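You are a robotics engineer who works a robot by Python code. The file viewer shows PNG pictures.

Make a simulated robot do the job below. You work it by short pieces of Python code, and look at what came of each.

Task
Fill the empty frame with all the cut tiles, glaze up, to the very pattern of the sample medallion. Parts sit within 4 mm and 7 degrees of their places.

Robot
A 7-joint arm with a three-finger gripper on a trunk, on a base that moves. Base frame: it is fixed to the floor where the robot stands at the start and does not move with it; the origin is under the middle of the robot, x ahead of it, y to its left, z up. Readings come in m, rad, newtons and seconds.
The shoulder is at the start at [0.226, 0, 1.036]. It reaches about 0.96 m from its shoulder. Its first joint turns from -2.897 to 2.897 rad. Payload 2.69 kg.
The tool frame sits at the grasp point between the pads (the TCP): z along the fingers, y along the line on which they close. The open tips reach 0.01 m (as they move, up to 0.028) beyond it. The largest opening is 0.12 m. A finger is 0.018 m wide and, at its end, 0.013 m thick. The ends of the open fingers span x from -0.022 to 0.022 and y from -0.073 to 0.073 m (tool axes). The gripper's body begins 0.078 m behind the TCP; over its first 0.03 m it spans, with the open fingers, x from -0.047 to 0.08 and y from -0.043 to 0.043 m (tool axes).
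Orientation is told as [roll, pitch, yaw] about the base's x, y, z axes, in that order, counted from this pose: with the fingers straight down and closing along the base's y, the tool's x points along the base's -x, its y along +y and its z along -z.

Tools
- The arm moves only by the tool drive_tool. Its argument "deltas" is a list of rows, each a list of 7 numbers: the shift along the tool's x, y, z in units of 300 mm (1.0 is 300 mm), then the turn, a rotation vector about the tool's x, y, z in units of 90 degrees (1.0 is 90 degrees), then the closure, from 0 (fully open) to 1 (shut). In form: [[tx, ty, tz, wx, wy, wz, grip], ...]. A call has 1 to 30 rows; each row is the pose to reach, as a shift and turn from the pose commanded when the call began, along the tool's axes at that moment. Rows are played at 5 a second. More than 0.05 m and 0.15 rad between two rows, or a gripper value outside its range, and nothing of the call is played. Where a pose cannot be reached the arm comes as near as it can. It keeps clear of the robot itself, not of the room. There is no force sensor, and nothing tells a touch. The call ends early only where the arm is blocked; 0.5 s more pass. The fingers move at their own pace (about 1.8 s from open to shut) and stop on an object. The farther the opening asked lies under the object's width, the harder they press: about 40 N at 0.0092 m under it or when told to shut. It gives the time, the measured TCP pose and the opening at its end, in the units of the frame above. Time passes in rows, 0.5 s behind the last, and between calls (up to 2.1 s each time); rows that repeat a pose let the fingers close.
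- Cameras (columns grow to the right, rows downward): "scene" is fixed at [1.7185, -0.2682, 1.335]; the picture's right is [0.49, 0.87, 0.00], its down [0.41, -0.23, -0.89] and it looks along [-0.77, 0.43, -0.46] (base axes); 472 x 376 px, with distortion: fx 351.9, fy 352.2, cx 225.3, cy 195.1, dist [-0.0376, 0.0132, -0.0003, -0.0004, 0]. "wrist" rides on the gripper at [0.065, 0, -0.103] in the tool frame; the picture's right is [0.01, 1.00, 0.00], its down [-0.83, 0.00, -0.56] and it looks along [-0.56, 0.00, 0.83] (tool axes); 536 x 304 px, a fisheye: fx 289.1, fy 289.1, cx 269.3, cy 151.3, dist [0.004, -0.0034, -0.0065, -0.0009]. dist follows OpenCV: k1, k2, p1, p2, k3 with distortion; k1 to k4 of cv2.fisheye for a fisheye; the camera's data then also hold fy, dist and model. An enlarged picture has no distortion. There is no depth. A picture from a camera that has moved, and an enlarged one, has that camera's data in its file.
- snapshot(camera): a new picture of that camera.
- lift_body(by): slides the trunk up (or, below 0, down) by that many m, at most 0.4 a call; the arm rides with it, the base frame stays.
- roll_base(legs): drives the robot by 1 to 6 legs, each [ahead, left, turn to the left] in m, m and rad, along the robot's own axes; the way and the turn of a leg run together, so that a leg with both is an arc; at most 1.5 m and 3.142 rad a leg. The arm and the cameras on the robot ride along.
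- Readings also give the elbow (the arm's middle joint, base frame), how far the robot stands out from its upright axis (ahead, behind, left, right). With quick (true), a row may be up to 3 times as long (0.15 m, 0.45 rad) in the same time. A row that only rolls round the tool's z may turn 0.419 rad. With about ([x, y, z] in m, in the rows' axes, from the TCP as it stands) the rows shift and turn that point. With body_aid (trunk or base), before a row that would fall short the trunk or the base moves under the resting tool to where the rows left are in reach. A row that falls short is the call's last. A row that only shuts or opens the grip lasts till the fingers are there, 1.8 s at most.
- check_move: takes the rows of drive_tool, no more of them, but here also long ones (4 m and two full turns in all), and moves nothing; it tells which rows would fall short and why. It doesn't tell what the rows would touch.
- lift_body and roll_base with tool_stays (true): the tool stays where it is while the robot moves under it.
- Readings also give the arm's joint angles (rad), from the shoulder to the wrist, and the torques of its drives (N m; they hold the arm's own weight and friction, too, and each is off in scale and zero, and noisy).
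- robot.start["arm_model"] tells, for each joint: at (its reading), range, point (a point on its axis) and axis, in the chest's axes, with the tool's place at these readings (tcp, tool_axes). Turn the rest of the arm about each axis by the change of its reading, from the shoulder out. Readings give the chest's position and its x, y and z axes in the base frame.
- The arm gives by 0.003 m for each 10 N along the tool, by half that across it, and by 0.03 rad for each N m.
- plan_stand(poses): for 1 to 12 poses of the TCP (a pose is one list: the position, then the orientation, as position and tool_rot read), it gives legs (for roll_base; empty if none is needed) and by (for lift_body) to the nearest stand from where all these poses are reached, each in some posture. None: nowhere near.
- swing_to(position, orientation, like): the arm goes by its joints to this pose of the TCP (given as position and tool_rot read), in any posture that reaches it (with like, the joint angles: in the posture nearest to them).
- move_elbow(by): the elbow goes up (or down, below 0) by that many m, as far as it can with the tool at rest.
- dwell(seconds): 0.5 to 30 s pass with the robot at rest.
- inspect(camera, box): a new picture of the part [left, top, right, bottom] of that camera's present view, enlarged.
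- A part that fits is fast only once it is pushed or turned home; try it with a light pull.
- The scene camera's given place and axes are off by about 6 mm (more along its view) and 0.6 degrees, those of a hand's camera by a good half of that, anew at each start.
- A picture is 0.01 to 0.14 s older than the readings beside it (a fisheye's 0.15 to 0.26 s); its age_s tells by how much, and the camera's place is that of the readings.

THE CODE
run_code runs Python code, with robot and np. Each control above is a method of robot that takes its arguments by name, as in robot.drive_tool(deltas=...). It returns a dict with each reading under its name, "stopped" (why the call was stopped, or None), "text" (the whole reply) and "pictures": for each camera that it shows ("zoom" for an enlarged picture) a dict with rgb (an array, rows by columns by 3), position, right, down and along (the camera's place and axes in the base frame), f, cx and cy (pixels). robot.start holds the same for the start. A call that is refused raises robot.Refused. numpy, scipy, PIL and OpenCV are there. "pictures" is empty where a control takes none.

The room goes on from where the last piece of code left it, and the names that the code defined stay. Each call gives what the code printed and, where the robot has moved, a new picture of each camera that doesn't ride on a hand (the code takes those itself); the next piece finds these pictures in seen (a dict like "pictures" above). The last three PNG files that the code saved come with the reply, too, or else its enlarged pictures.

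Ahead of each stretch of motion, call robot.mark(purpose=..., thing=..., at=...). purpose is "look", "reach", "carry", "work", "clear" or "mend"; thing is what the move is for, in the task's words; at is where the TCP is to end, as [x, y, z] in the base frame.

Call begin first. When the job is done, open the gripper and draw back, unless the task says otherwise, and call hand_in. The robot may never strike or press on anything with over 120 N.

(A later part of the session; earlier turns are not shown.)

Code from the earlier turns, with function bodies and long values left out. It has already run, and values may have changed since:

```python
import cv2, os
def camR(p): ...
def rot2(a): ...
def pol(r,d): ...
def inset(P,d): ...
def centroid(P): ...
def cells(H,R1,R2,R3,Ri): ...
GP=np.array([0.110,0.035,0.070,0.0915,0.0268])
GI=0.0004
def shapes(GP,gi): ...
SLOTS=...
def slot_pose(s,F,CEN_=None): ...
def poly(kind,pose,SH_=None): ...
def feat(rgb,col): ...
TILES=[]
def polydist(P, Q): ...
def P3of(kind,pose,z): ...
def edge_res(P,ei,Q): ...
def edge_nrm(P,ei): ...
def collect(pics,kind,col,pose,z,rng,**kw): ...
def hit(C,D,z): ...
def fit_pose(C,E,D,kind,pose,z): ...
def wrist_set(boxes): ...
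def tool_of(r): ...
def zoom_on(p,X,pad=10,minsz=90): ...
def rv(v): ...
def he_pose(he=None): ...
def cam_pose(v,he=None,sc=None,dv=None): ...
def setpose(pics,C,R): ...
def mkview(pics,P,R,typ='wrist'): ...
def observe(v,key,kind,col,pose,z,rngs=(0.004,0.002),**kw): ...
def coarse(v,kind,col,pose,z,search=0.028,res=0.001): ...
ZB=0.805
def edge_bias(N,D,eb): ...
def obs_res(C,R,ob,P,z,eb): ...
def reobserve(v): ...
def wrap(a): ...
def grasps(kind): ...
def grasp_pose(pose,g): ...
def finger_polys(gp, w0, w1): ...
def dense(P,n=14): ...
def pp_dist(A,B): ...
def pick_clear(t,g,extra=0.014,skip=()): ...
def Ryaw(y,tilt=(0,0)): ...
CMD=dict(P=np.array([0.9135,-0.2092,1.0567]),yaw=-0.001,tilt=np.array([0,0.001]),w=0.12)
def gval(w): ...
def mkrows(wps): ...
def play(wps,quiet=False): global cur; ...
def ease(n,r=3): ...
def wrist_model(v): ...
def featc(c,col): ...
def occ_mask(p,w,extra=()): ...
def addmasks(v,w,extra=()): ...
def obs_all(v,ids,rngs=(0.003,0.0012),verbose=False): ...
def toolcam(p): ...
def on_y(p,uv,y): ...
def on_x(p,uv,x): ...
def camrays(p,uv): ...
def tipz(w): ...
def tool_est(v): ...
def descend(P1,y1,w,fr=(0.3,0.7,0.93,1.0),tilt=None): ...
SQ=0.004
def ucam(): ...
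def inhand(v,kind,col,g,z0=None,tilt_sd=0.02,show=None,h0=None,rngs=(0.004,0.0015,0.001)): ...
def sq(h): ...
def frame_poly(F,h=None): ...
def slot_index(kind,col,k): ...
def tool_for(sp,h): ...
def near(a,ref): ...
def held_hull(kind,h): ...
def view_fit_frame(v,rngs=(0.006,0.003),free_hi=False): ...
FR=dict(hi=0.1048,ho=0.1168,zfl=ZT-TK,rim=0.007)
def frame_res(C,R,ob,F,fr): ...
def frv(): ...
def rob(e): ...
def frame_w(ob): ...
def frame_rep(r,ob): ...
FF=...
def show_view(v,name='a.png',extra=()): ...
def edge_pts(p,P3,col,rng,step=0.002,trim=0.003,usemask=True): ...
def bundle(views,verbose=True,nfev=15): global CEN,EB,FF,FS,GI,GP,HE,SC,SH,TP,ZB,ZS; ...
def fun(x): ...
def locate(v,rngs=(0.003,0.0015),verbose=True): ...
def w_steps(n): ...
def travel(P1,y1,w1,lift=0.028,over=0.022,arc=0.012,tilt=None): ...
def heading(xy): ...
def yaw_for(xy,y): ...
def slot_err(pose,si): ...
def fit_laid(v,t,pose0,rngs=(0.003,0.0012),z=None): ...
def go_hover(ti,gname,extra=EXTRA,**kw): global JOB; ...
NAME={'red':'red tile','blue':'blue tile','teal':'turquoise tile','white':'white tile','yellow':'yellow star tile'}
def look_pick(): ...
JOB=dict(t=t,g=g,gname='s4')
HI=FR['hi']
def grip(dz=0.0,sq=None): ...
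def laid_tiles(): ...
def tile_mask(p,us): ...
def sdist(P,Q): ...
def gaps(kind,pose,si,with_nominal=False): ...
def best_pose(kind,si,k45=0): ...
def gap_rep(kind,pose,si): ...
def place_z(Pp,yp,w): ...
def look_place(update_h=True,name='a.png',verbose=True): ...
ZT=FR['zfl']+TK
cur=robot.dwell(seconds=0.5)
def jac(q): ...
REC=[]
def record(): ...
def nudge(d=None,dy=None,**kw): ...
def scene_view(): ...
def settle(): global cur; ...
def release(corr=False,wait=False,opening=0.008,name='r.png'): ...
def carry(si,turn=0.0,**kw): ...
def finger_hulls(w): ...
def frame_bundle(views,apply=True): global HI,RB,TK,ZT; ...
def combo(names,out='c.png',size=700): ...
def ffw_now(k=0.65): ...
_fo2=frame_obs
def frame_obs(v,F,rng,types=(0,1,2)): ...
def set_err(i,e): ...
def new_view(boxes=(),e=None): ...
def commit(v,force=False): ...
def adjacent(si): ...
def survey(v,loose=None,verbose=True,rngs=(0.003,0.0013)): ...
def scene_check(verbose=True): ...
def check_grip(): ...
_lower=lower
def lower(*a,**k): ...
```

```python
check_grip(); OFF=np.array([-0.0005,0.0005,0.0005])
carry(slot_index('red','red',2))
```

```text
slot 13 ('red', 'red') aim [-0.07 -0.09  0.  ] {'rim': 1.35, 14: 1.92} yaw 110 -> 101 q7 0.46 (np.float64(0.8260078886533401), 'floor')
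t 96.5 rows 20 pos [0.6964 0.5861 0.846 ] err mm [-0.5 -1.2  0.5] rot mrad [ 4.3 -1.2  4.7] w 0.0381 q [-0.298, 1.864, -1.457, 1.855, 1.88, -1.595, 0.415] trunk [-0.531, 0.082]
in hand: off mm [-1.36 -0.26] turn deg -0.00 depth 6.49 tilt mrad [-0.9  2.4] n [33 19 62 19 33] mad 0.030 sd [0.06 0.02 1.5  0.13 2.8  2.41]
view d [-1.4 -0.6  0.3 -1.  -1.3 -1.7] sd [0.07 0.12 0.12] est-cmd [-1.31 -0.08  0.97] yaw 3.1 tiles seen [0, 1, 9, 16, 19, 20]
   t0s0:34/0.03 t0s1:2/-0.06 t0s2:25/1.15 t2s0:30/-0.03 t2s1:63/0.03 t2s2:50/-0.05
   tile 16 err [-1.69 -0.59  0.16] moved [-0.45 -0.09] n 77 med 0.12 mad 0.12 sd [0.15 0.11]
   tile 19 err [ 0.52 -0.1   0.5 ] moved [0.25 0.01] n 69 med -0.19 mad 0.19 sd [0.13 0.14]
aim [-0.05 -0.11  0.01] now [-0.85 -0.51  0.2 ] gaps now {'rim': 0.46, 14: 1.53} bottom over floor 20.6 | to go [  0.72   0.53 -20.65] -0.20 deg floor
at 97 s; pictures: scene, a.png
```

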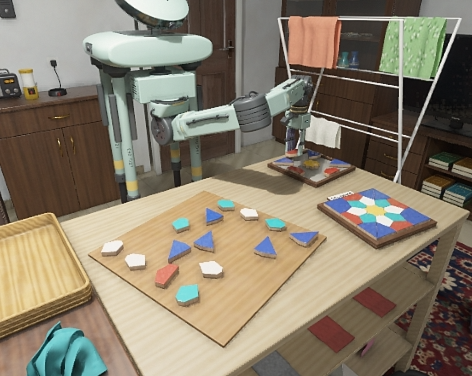

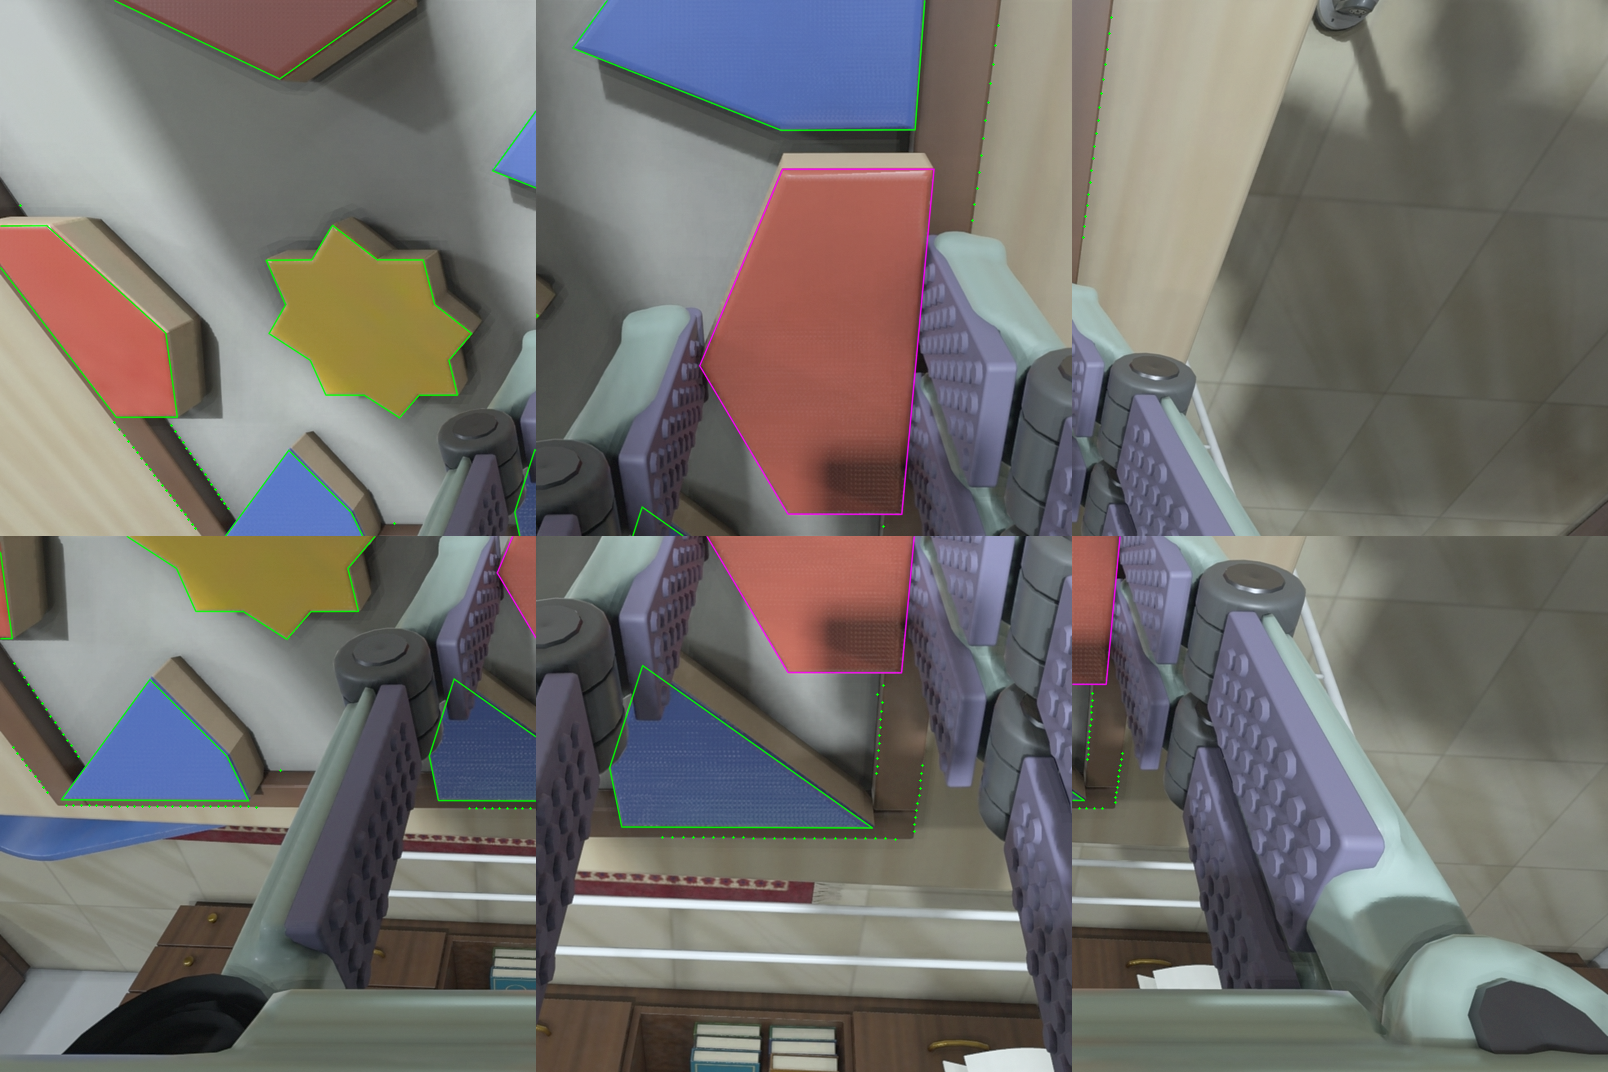

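```python
from scipy.optimize import minimize
def joint_model():
    c=cells(*GP); Ps=[c[s[0]]@rot2(s[2]).T for s in SLOTS]; cs=[centroid(P) for P in Ps]; rows=[]; g0=[]; who=[]
    def u(i,q,n):
        r=np.zeros(63); d=q-cs[i]; r[3*i:3*i+3]=[n[0],n[1],(n[1]*d[0]-n[0]*d[1])*np.pi/180*1e3]; return r
    for i,P in enumerate(Ps):
        for k in range(len(P)):
            a,b=P[k],P[(k+1)%len(P)]; n=edge_nrm(P,np.array([k]))[0]
            if abs(a@n-GP[0])<1e-6 and np.abs(n).max()>0.999:
                for q in (a,b): rows.append(-u(i,q,n)); g0.append((HI-GP[0]+GI)*1e3); who.append((i,'rim'))
            for j in range(i+1,21):
                Q=Ps[j]
                if np.linalg.norm(Q-a,axis=1).min()<1e-6 and np.linalg.norm(Q-b,axis=1).min()<1e-6:
                    for q in (a,b): rows.append(u(j,q,n)-u(i,q,n)); g0.append(2*GI*1e3); who.append((i,j))
    return np.array(rows),np.array(g0),who
def layout():
    A,g0,who=joint_model(); x=np.zeros(63); free=np.ones(63,bool)
    for t in laid_tiles(): x[3*t['slot']:3*t['slot']+3]=slot_err(t['laid'],t['slot']); free[3*t['slot']:3*t['slot']+3]=False
    b=g0+A@x; Af=A[:,free]; act=np.abs(Af).sum(1)>0; Af=Af[act]; b=b[act]
    def f(z):
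        e=np.exp(-(b+Af@z)/0.45); return e.sum()+0.02*z@z,-Af.T@e/0.45+0.04*z
    if free.any(): x[free]=minimize(f,np.zeros(free.sum()),jac=True,method='L-BFGS-B').x
    return x.reshape(-1,3),g0+A@x,who
def best_pose(kind,si):
    e=layout()[0][si]; return slot_pose(SLOTS[si],FF)+np.r_[rot2(FF[2])@e[:2]*1e-3,np.radians(e[2])]
set_err(16,[-1.7,-0.7,0.15])
x,gg,who=layout(); print(len(gg),np.round(x,2).tolist()); print(sorted((round(a,2),w) for a,w in zip(gg,who))[:8] if 0 else [(round(gg[k],2),who[k]) for k in np.argsort(gg)[:8]])
look_place(verbose=False)
lower(dz=0.0005,ffw=np.array([0.0007,0.0005,0.0003]))
```

```text
128 [[0.03, -0.46, 0.32], [0.28, 0.23, 0.25], [-0.12, 0.29, 0.06], [0.32, -0.07, 0.52], [0.21, 0.52, 0.04], [0.4, -0.28, 0.04], [-0.68, 0.11, 0.16], [-0.37, -0.63, 0.16], [-0.62, 0.27, 0.03], [-1.7, -0.7, 0.15], [0.16, 0.39, 0.06], [-0.21, -0.71, 0.13], [0.21, -0.77, 0.11], [-0.37, -0.87, 0.06], [-0.02, -0.81, 0.4], [-0.67, -0.92, 0.09], [0.65, -0.53, 0.17], [0.49, -0.17, 0.2], [0.84, -0.46, -0.0], [0.92, -0.4, 0.05], [0.14, -0.34, 0.25]]
[(np.float64(0.6), (9, 15)), (np.float64(0.69), (15, 'rim')), (np.float64(0.69), (9, 15)), (np.float64(0.8), (15, 'rim')), (np.float64(0.81), (3, 'rim')), (np.float64(0.88), (14, 20)), (np.float64(0.9), (20, 'rim')), (np.float64(0.94), (5, 19))]
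in hand: off mm [-1.36 -0.26] turn deg 0.03 depth 6.52 tilt mrad [-0.9  2.2] n [33 19 62 19 33] mad 0.029 sd [0.06 0.02 1.48 0.13 2.8  2.42]
aim [-0.38 -0.87  0.05] now [-0.85 -0.56  0.24] gaps now {'rim': 0.44, 14: 1.48} bottom over floor 20.7 | to go [  0.53  -0.22 -20.72] -0.18 deg floor
t 98.0 rows 4 pos [0.6974 0.5837 0.8254] err mm [ 0.7 -2.9  0.4] rot mrad [ 4.3 -1.2  7.9] w 0.0381 q [-0.291, 1.85, -1.491, 1.876, 1.859, -1.562, 0.419] trunk [-0.531, 0.082]
in hand: off mm [-1.3  -0.26] turn deg 0.11 depth 6.52 tilt mrad [-0.2  2.8] n [33 19 63 19 33] mad 0.048 sd [0.07 0.02 1.32 0.13 2.83 2.45]
view d [-0.8 -0.9  1.2 -0.1 -1.7 -1. ] sd [0.06 0.12 0.1 ] est-cmd [-0.22 -1.15  1.78] yaw 7.0 tiles seen [0, 1, 9, 16, 19, 20]
   t0s0:20/0.03 t0s2:37/1.29 t2s0:12/-0.04 t2s1:26/0.02 t2s2:42/-0.02
   tile 9 err [ 0.1  -1.44  0.28] moved [ 0.25 -0.6 ] n 39 med 0.06 mad 0.07 sd [0.12 0.14]
   tile 20 err [-0.04 -0.43  0.23] moved [-0.06  0.02] n 129 med -0.15 mad 0.15 sd [0.11 0.12]
aim [-0.38 -1.06  0.05] now [-0.26 -2.47  0.32] gaps now {'rim': 0.99, 14: -0.1} bottom over floor 1.1 | to go [-0.37  1.34 -1.1 ] -0.28 deg floor
dq [  5. -14. -34.  20. -21.  33.   2.] de [ 1.09 -1.07  0.81 -1.45  1.13  3.88]
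at 99 s; pictures: scene, a.png
```

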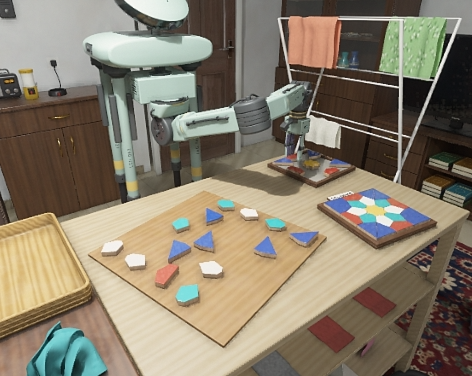

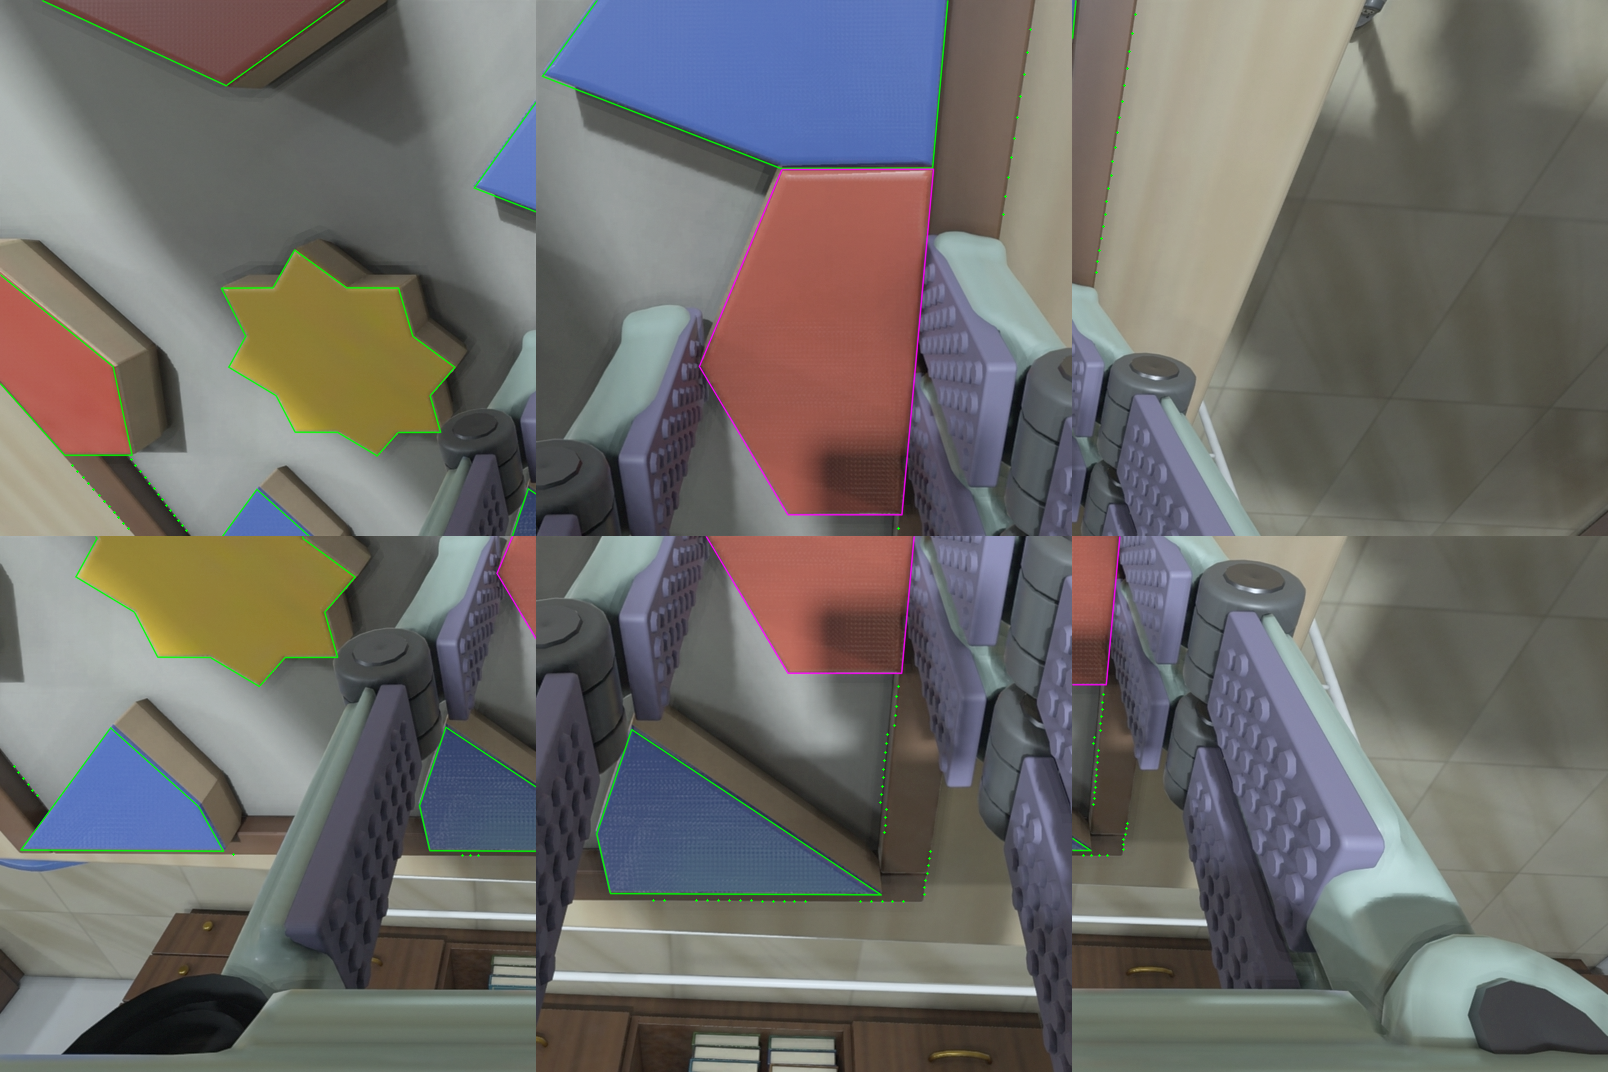

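```python
TILES[9]['laid']=JOB['v']['lposes'][9].copy()
release(corr=-0.0007)
go_hover(14,'diag')
BOXH=[165,35,375,245]
grip(dz=0.0015)
```

```text
t 99.4 rows 3 pos [0.6971 0.5864 0.8255] err mm [ 0.7 -1.5  1.2] rot mrad [-3.2  6.5 -1.3] w 0.0453 q [-0.297, 1.845, -1.492, 1.862, 1.862, -1.564, 0.422] trunk [-0.531, 0.082]
view d [ 0.3 -1.1  1.1  1.9 -0.6  0.4] sd [0.06 0.11 0.1 ] est-cmd [ 0.87 -0.68  2.06] yaw -0.9 tiles seen [0, 1, 4, 9, 16, 19, 20]
   t0s0:19/0.03 t0s2:36/1.31 t2s0:11/-0.03 t2s1:33/0.00 t2s2:52/-0.01
   tile 4 err [ 0.03 -0.86 -0.13] moved [0.37 0.28] n 105 med 0.04 mad 0.05 sd [0.08 0.13]
LAID 4 err [ 0.03 -0.86 -0.13] shift at release [ 0.37  0.28 -0.17] gaps {'rim': 1.39, 14: 1.79}
tile 14 blue clear (0.03106513307109685, 13) yaw 100 -> 155 q7 -1.68
t 103.4 rows 18 pos [0.9406 0.1093 0.8475] err mm [ 0.4  0.8 -1.3] rot mrad [ 2.8 -3.5 -0.4] w 0.0618 q [1.161, 1.712, -1.285, 2.142, 1.845, -1.728, -1.684] trunk [-0.531, 0.082]
seen [13, 14, 15, 18] view d [-0.8 -0.1 -0.4 -2.4 -0.   0.4] est-cmd [-0.3  0.6 -1.6] tile d [-0.1  0.   0.2] n [51 52 15  9] mad 0.019 | to go [  0.3  -0.6 -24.4] 0.01 deg
t 105.1 rows 5 pos [0.9404 0.1068 0.827 ] err mm [-0.  -1.2  1.1] rot mrad [ 1.  -2.7 -0.7] w 0.0493 q [1.166, 1.681, -1.325, 2.159, 1.799, -1.71, -1.684] trunk [-0.531, 0.082]
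width expected 0.0490
in hand: off mm [ 1.04 -0.27] turn deg -0.05 depth 3.94 tilt mrad [ 0.9 -2.1] n [64 69 32 20] mad 0.050 sd [0.08 0.03 1.21 0.15 2.74 2.43]
at 105 s; pictures: scene, r.png, p.png, h.png
```

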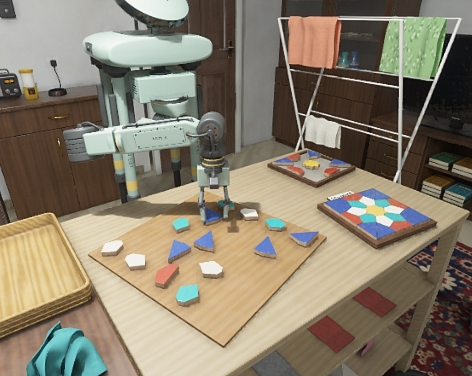

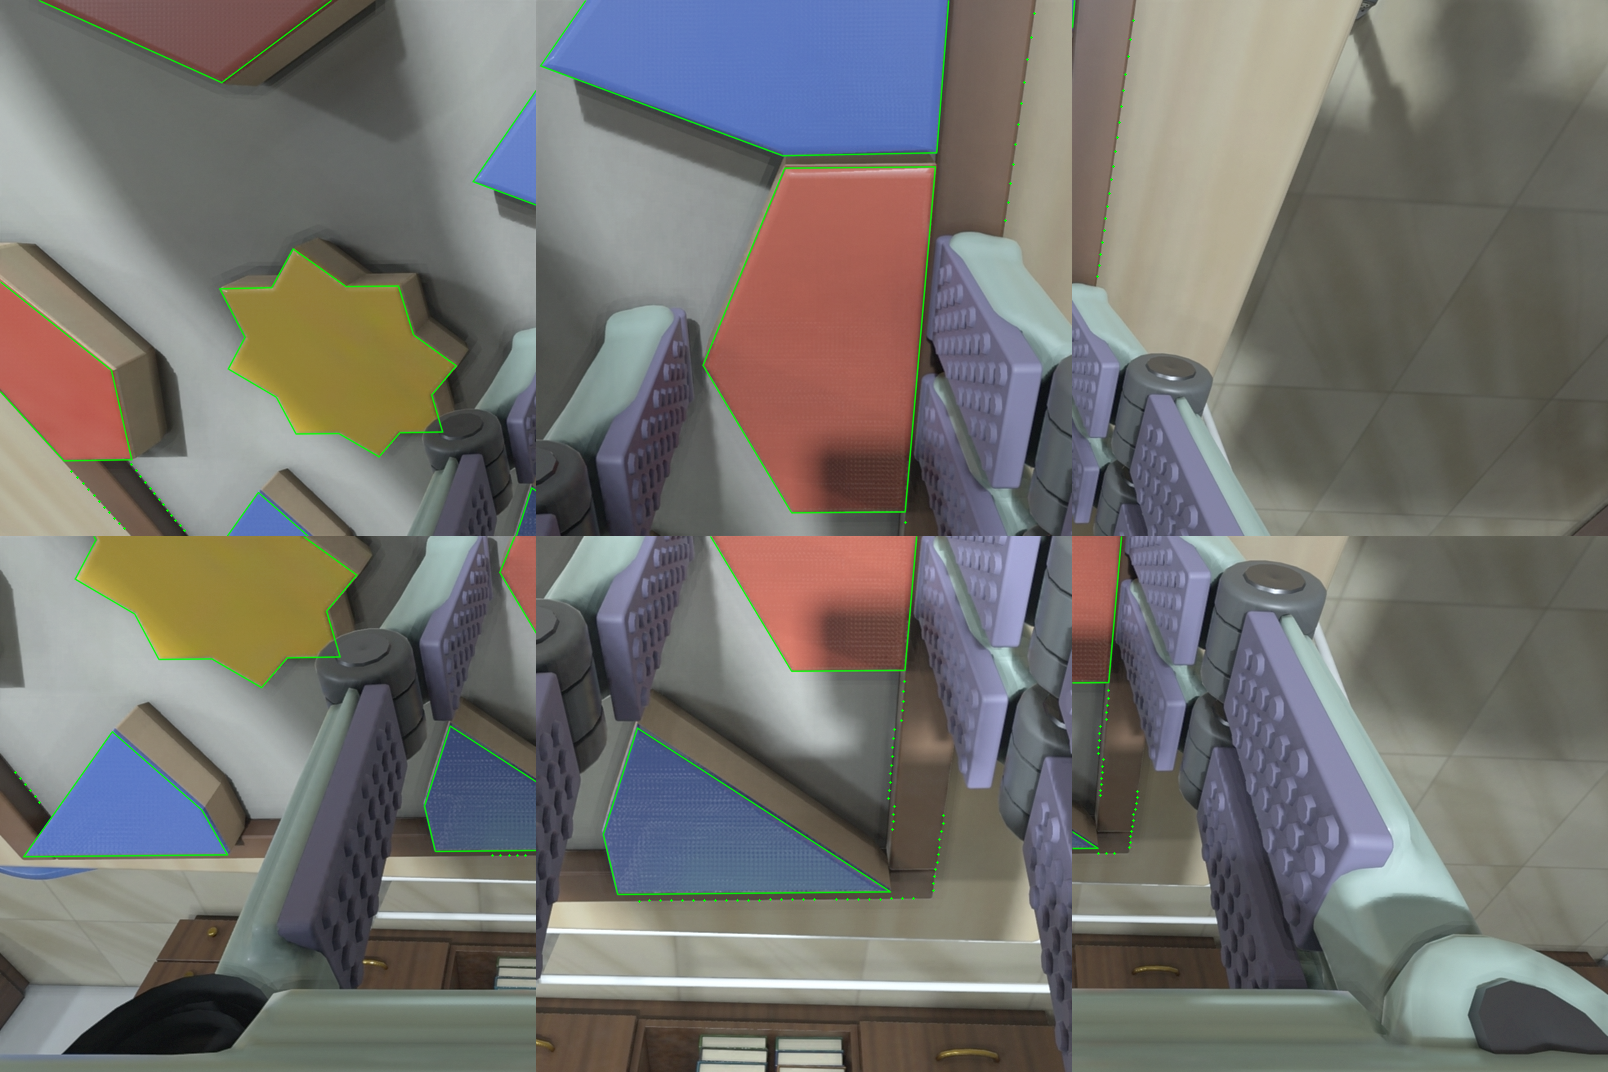

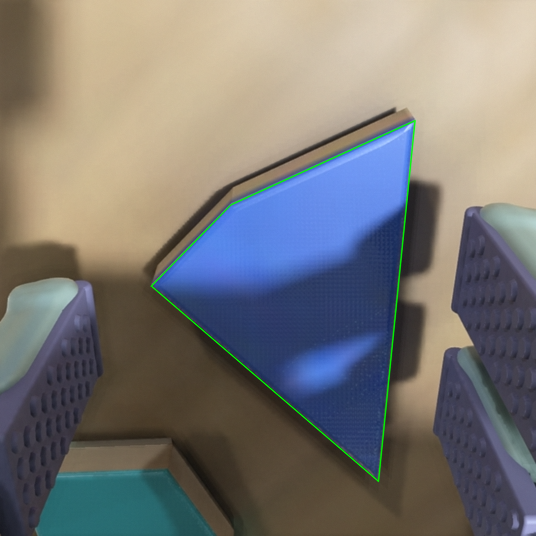

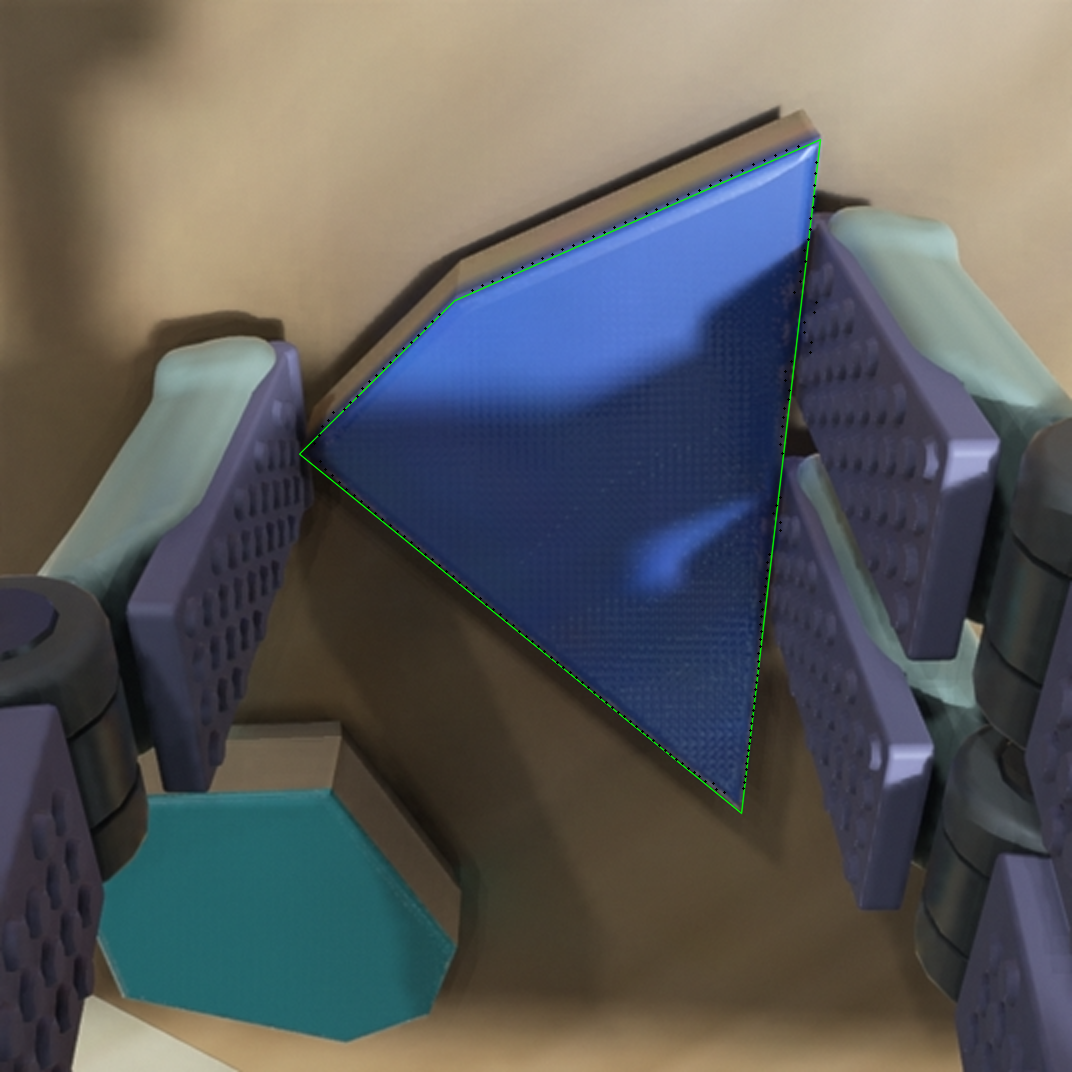

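```python
check_grip(); OFF=np.array([0.0,0.0008,0.0003])
def grip(depth=0.006,sq=None):
    t=JOB['t']; g=JOB['g']=grasps(t['kind'])[JOB['gname']]; P1=CMD['P']+JOB['d']; y1=CMD['yaw']+JOB['dy']; tl=CMD['tilt']
    P1[2]=ZB-depth+tipz(g[2])-0.0002
    wps=descend(P1,y1,CMD['w'],fr=(0.35,0.8,0.97,1.0)); wc=g[2]-(SQ if sq is None else sq); wps.append((P1,y1,wc,tl))
    txt=robot.check_move(deltas=mkrows(wps))['text']
    if 'every row' not in txt: raise RuntimeError(txt)
    robot.mark(purpose='reach',thing=NAME[t['col']],at=[float(v) for v in P1])
    play(wps); print('width expected %.4f'%g[2])
    JOB['vg']=new_view([BOXH]); JOB['h'],_=inhand(JOB['vg'],t['kind'],t['col'],g,z0=-(tipz(g[2])-depth),tilt_sd=0.003,show='h.png')
carry(slot_index('blueA','blue',0))
```

```text
slot 4 ('blueA', 'blue') aim [0.22 0.5  0.02] {'rim': 1.2, 3: 1.69, 10: 1.15} yaw 155 -> 56 q7 0.74 (np.float64(0.8324917553197622), 'tiles')
t 109.2 rows 19 pos [0.855  0.6675 0.8479] err mm [-1.7 -0.6  0.5] rot mrad [ 3.  -0.9  3.8] w 0.0493 q [-0.412, 1.887, -1.653, 1.257, 1.897, -1.59, 0.684] trunk [-0.531, 0.082]
in hand: off mm [ 0.27 -0.51] turn deg -0.22 depth 4.91 tilt mrad [-1.   0.8] n [64 66 32 20] mad 0.048 sd [0.09 0.03 1.32 0.15 2.77 2.45]
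view d [-0.7 -0.  -0.1  0.8  0.7  1.1] sd [0.12 0.14 0.13] est-cmd [-1.34  0.76  0.56] yaw 4.9 tiles seen [0, 16, 19, 20]
   t0s0:15/0.01 t0s1:22/-0.04 t2s0:41/0.02 t2s1:41/0.75
   tile 16 err [-1.42 -0.65  0.02] moved [0.42 0.11] n 36 med 0.05 mad 0.05 sd [0.14 0.11]
aim [0.19 0.5  0.05] now [-1.51  0.07  0.13] gaps now {'rim': 2.18, 3: 1.42, 10: 0.26} bottom over floor 21.3 | to go [  1.58   0.73 -15.52] -0.09 deg tiles
at 110 s; pictures: scene, a.png
```

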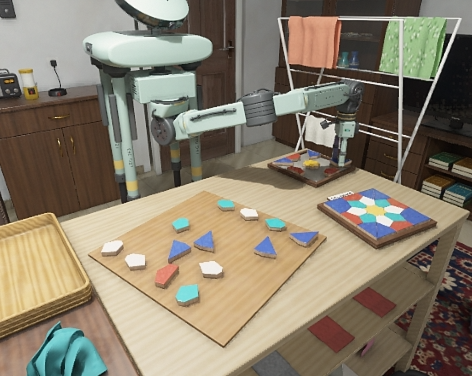

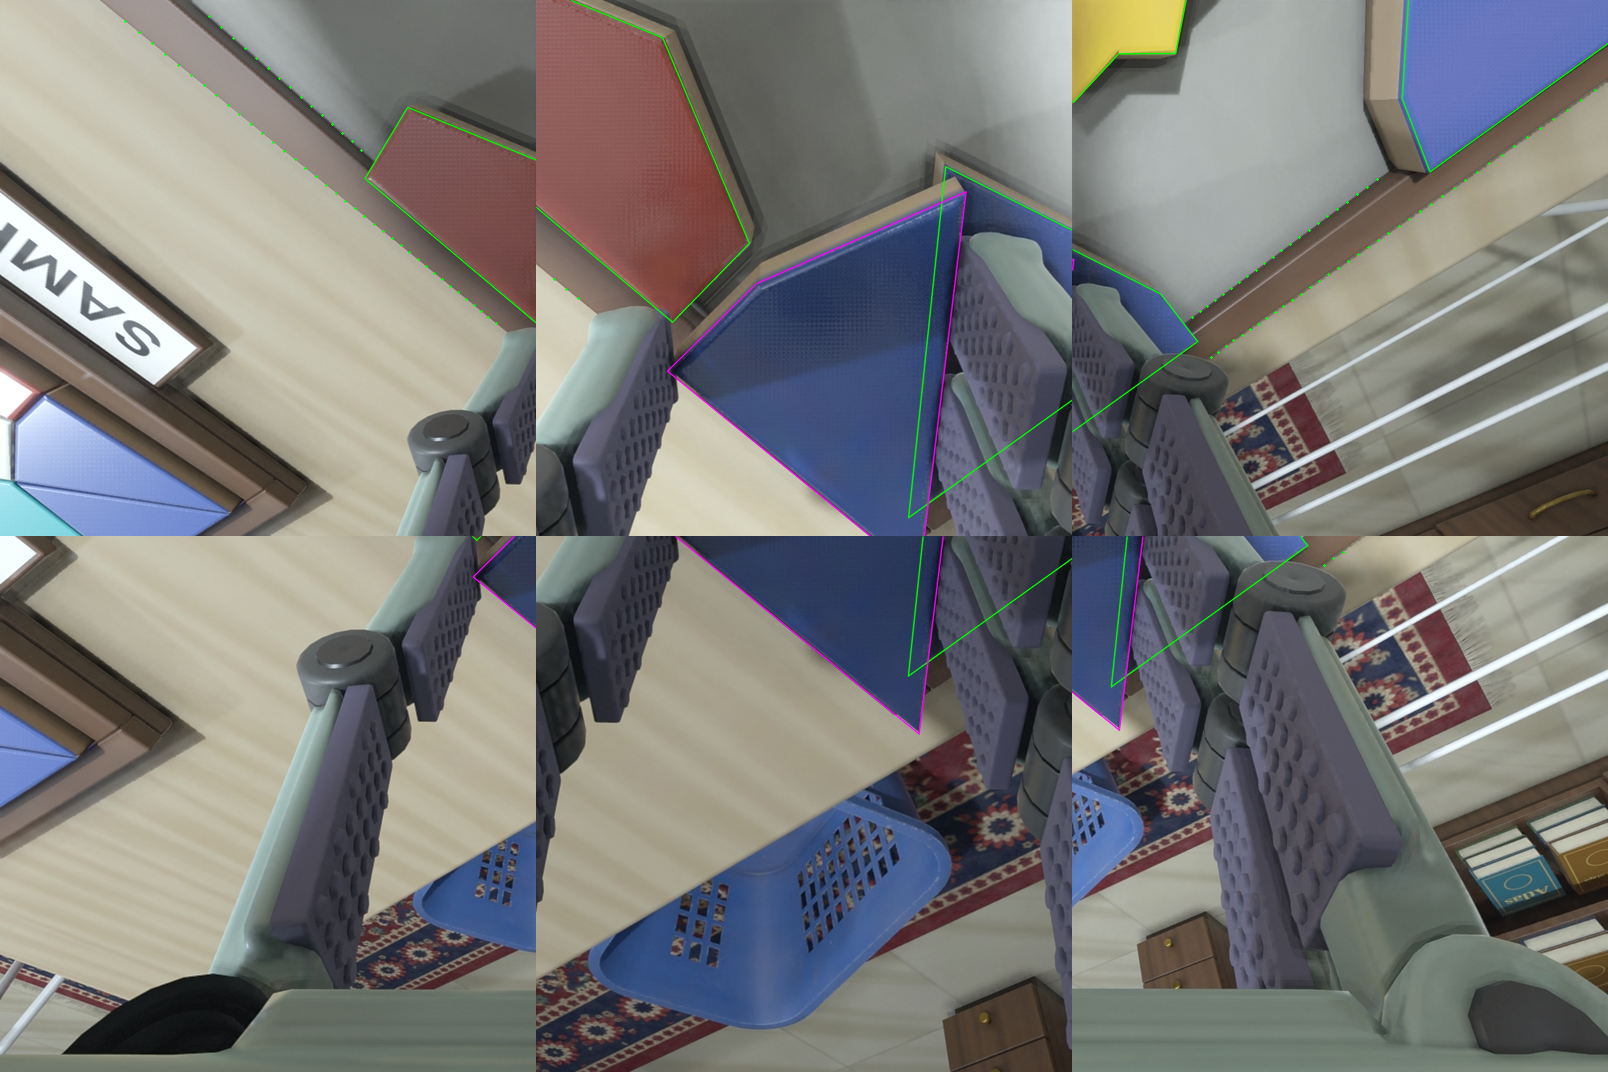

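```python
def frame_obs(v,F,rng,types=(0,1,2)):
    T,E,D=_fo2(v,F,rng,types); C,R=cam_pose(v); Dw=D@R.T; tn=np.array([(Dw[k,:2]@(rot2(F[2]+E[k]*np.pi/2)@[1.,0]))/-Dw[k,2] for k in range(len(E))])
    ok=~((T==2)&(E==1)&(tn<0.9))&~((T==0)&(tn<0.25)); return T[ok],E[ok],D[ok]
h0,_=inhand(JOB['vg'],'blueA','blue',JOB['g'],tilt_sd=0.003); JOB['h']=0.5*(h0+JOB['h'])
REC.pop(); look_place(update_h=False); record()
lower(dz=0.0002,ffw=np.array([0.0008,0.0002,0.0004]))
```

```text
in hand: off mm [ 1.04 -0.27] turn deg -0.05 depth 3.94 tilt mrad [ 0.9 -2.1] n [64 69 32 20] mad 0.050 sd [0.08 0.03 1.21 0.15 2.74 2.43]
in hand: off mm [ 0.27 -0.51] turn deg -0.22 depth 4.92 tilt mrad [-1.   0.8] n [64 67 32 20] mad 0.056 sd [0.09 0.03 1.32 0.15 2.77 2.46]
view d [-0.7 -0.  -0.   0.9  0.8  0.9] sd [0.12 0.14 0.13] est-cmd [-1.34  0.73  0.62] yaw 4.7 tiles seen [0, 16, 19, 20]
   t0s0:15/0.01 t0s1:22/-0.00 t2s0:41/0.02
aim [0.18 0.49 0.07] now [-1.33  0.39  0.21] gaps now {'rim': 1.83, 3: 1.84, 10: 0.16} bottom over floor 20.8 | to go [  1.45   0.36 -15.58] -0.14 deg tiles
t 110.8 rows 4 pos [0.8565 0.6668 0.8333] err mm [-0.8 -1.4  1.6] rot mrad [ 2.2 -0.3 -1.8] w 0.0493 q [-0.408, 1.881, -1.677, 1.271, 1.897, -1.562, 0.693] trunk [-0.531, 0.082]
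in hand: off mm [ 0.88 -0.37] turn deg -0.20 depth 4.06 tilt mrad [ 1.  -1.1] n [65 75 32 20] mad 0.067 sd [0.1  0.03 1.13 0.15 2.76 2.39]
view d [-0.8 -0.8  1.4  0.5  0.   0.5] sd [0.11 0.12 0.13] est-cmd [-1.09 -0.4   2.65] yaw -1.3 tiles seen [0, 16, 19, 20]
   t0s0:14/0.01 t0s1:22/0.00 t2s0:85/-0.01
   tile 0 err [-0.11 -0.24  0.61] moved [ 0.04 -0.47] n 23 med -0.01 mad 0.03 sd [0.13 0.2 ]
aim [0.23 0.39 0.19] now [-0.47 -0.65 -0.31] gaps now {'rim': 1.67, 3: 0.71, 10: 0.97} bottom over floor 6.9 | to go [ 0.58  1.17 -1.83] 0.49 deg tiles
dq [  4.  -7. -24.  14.   0.  26.  11.] de [ 0.25 -1.13  2.03 -1.23 -0.22 -6.06]
at 111 s; pictures: scene, a.png
```

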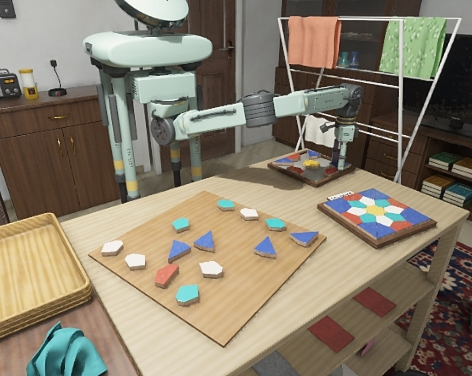

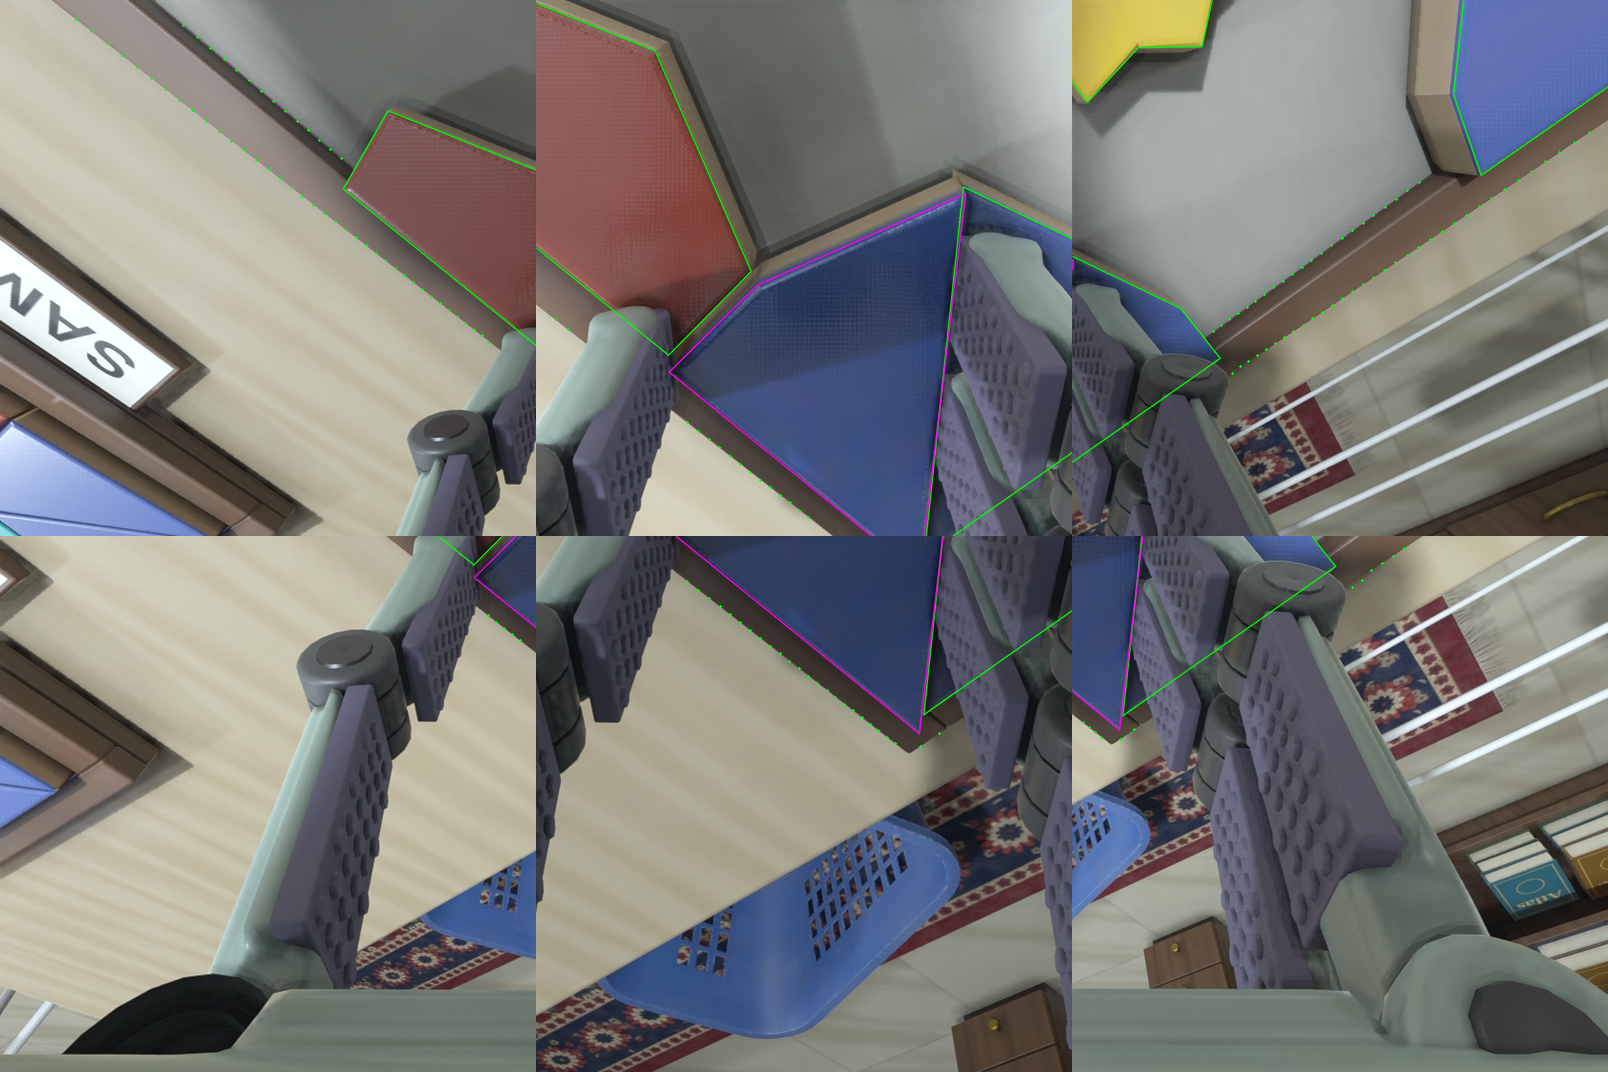

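```python
release(corr=-0.0015,wait=True)
print(TILES[0]['laid']-JOB['vr']['lposes'][0])
```

```text
t 112.2 rows 3 pos [0.8569 0.6692 0.8323] err mm [-1.  -0.2  2.1] rot mrad [0.  0.  1.6] w 0.0568 q [-0.414, 1.876, -1.677, 1.26, 1.895, -1.566, 0.679] trunk [-0.531, 0.082]
view d [-0.6 -1.   1.9  1.1  1.2 -1.5] sd [0.11 0.12 0.11] est-cmd [-0.99  0.19  3.36] yaw 0.0 tiles seen [0, 14, 16, 19, 20]
   t0s0:13/0.01 t0s1:22/0.00 t2s0:84/-0.03
   tile 0 err [-0.06  1.03  0.29] moved [-0.16  1.02] n 64 med 0.03 mad 0.05 sd [0.11 0.15]
   tile 14 err [ 0.03  0.76 -0.37] moved [-0.27  0.33] n 178 med 0.04 mad 0.05 sd [0.09 0.14]
   tile 19 err [ 1.11  0.4  -0.09] moved [0.64 0.8 ] n 78 med -0.00 mad 0.02 sd [0.08 0.14]
   !! tile 0 seems moved [-0.16  1.02 -0.1 ] not taken over
   !! tile 19 seems moved [ 0.64  0.8  -0.2 ] not taken over
LAID 14 err [ 0.03  0.76 -0.37] shift at release [-0.27  0.33 -0.56] gaps {'rim': 1.12, 3: 2.1, 10: 0.29}
[ 0.0002 -0.001   0.0017]
at 113 s; pictures: scene, r.png
```

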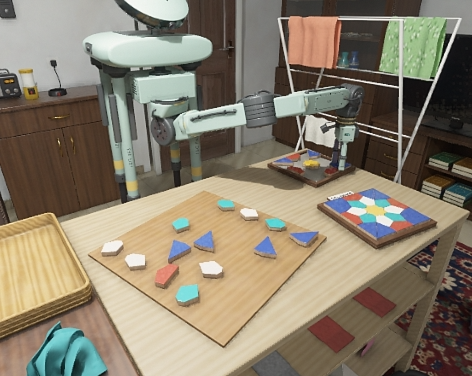

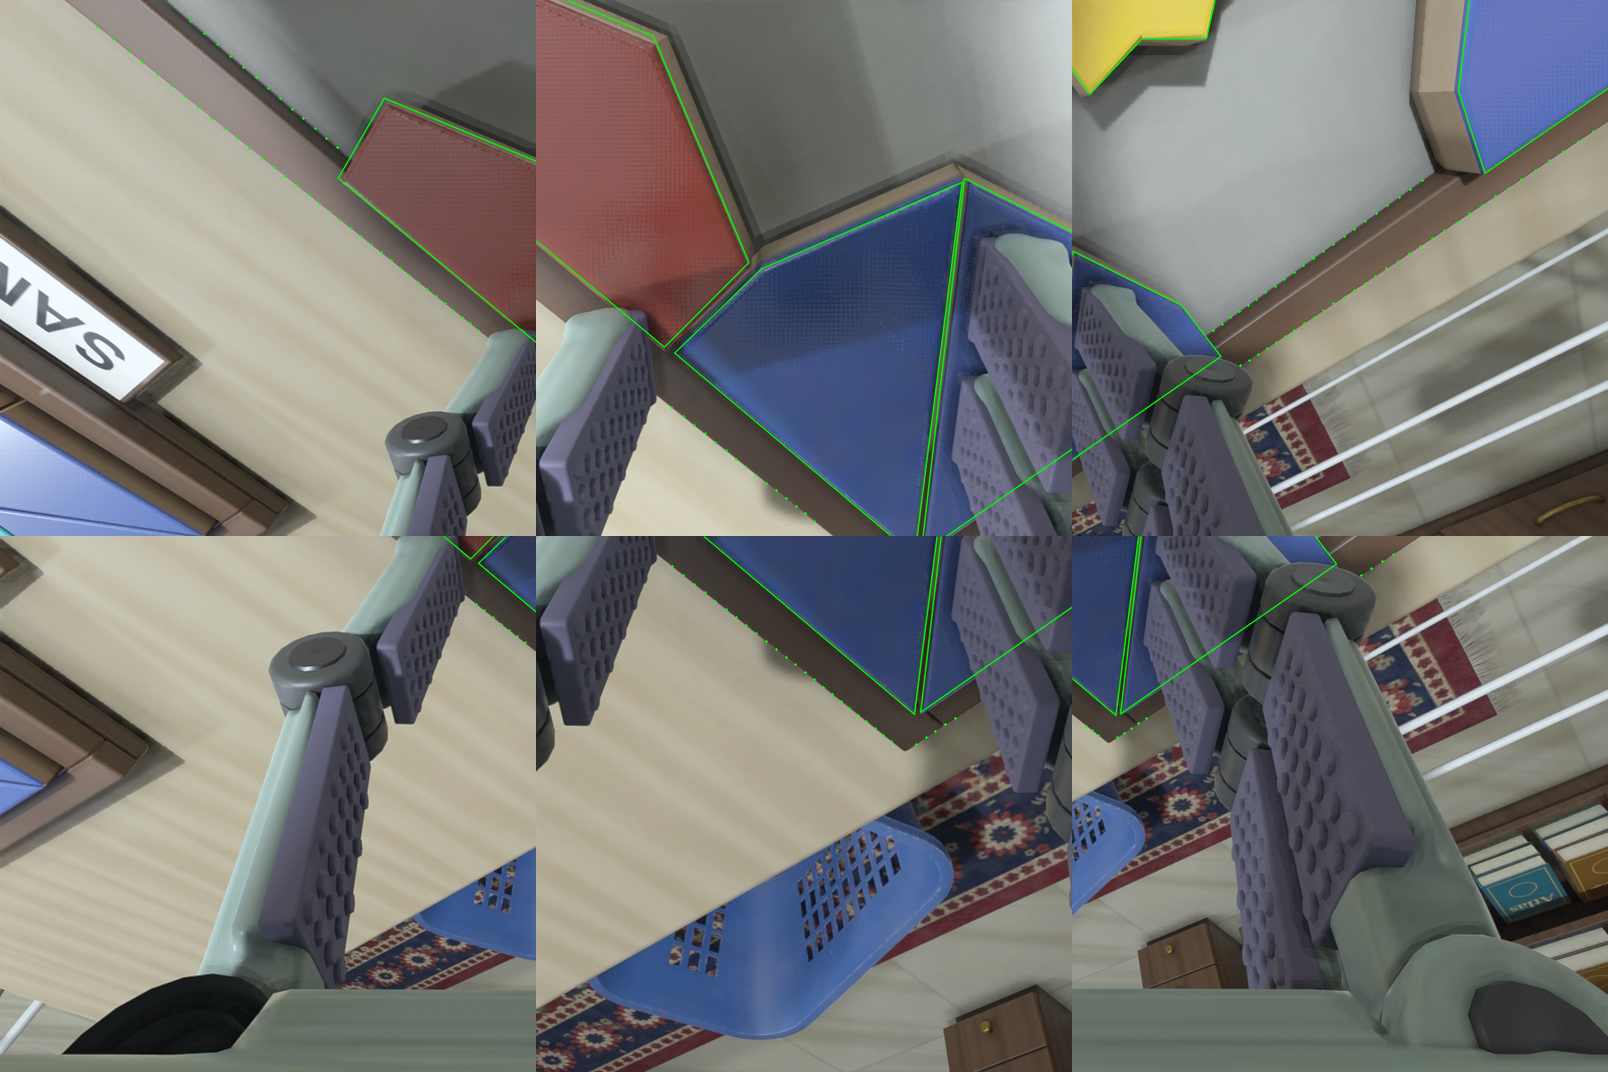

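```python
commit(JOB['vr'],force=False)
for i in (0,19): TILES[i]['laid']=JOB['vr']['lposes'][i].copy()
TIPEX=0.0026
def place_z(Pp,yp,w):
    fp=finger_polys(np.r_[Pp[:2],yp],w,w+0.009); z=Pp[2]; why='floor'; tip=tipz(w)+TIPEX
    if any(np.abs((f-FF[:2])@rot2(FF[2])).max()>HI-0.001 for f in fp) and z-tip<FR['zfl']+FR['rim']+0.0008: z=FR['zfl']+FR['rim']+0.0008+tip; why='rim'
    if any(pp_dist(f,poly(u['kind'],u['laid']))<0.0012 for f in fp for u in laid_tiles() if np.linalg.norm(u['laid'][:2]-Pp[:2])<0.11): z=ZT+0.0012+tip; why='tiles'
    return z,why
def status():
    x,gg,who=layout(); print('laid',{u['slot']:np.round(x[u['slot']],2).tolist() for u in laid_tiles()}); print('tightest',[(round(float(gg[k]),2),who[k]) for k in np.argsort(gg)[:10]])
status()
t=TILES[11]; g=grasps('blueB')['diag']; gp=grasp_pose(t['pose'],g)
for ex in (0.008,0.010,0.012):
    print(ex,[[round(pp_dist(f,poly(u['kind'],u['pose']))*1e3,1) for f in finger_polys(gp,g[2],g[2]+ex)] for u in (TILES[10],TILES[7])])
```

```text
!! tile 0 seems moved [-0.16  1.02 -0.1 ] not taken over
   !! tile 19 seems moved [ 0.64  0.8  -0.2 ] not taken over
laid {10: [-0.06, 1.03, 0.29], 18: [0.78, -0.37, -0.07], 13: [0.03, -0.86, -0.13], 14: [0.14, -1.47, 0.44], 4: [0.03, 0.76, -0.37], 9: [-1.56, -0.63, 0.11], 3: [1.11, 0.4, -0.09], 0: [-0.13, -0.36, 0.25]}
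tightest [(0.18, (10, 'rim')), (0.26, (3, 'rim')), (0.37, (3, 'rim')), (0.54, (10, 'rim')), (0.66, (9, 15)), (0.66, (14, 20)), (0.7, (20, 'rim')), (0.73, (9, 15)), (0.74, (15, 'rim')), (0.82, (15, 'rim'))]
0.008 [[2.0, 57.7, 51.4], [65.9, 43.3, 69.0]]
0.01 [[1.5, 57.7, 51.4], [65.9, 43.3, 69.0]]
0.012 [[0.9, 57.7, 51.4], [65.9, 43.3, 69.0]]
at 113 s; pictures: none, as the robot has not moved
```

```python
_grasps=grasps
def grasps(kind):
    out=_grasps(kind)
    if kind.startswith('blue'):
        c,a,w=out['diag']; tv=np.array([-np.sin(a),np.cos(a)])
        out['diag+']=(c+0.004*tv,a,w); out['diag-']=(c-0.004*tv,a,w)
    return out
DEPTH=0.0045
for i in (11,10,5,6): print(i,[(n,np.round(pick_clear(TILES[i],g,0.010)[0]*1e3,1)) for n,g in grasps(TILES[i]['kind']).items()])
for nm in ('diag','diag+','diag-'): print(nm,grasps('blueB')[nm])
```

```text
11 [('diag', np.float64(1.5)), ('outer', np.float64(12.1)), ('diag+', np.float64(4.7)), ('diag-', np.float64(-1.8))]
10 [('diag', np.float64(-2.4)), ('outer', np.float64(8.5)), ('diag+', np.float64(-0.1)), ('diag-', np.float64(-4.8))]
5 [('diag', np.float64(48.2)), ('outer', np.float64(73.9)), ('diag+', np.float64(46.7)), ('diag-', np.float64(49.7))]
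6 [('diag', np.float64(22.1)), ('outer', np.float64(13.1)), ('diag+', np.float64(20.1)), ('diag-', np.float64(24.4))]
diag (array([0.0021, 0.0086]), np.float64(-2.356194490192345), np.float64(0.049038446865655574))
diag+ (array([0.0049, 0.0057]), np.float64(-2.356194490192345), np.float64(0.049038446865655574))
diag- (array([-0.0008,  0.0114]), np.float64(-2.356194490192345), np.float64(0.049038446865655574))
at 113 s; pictures: none, as the robot has not moved
```

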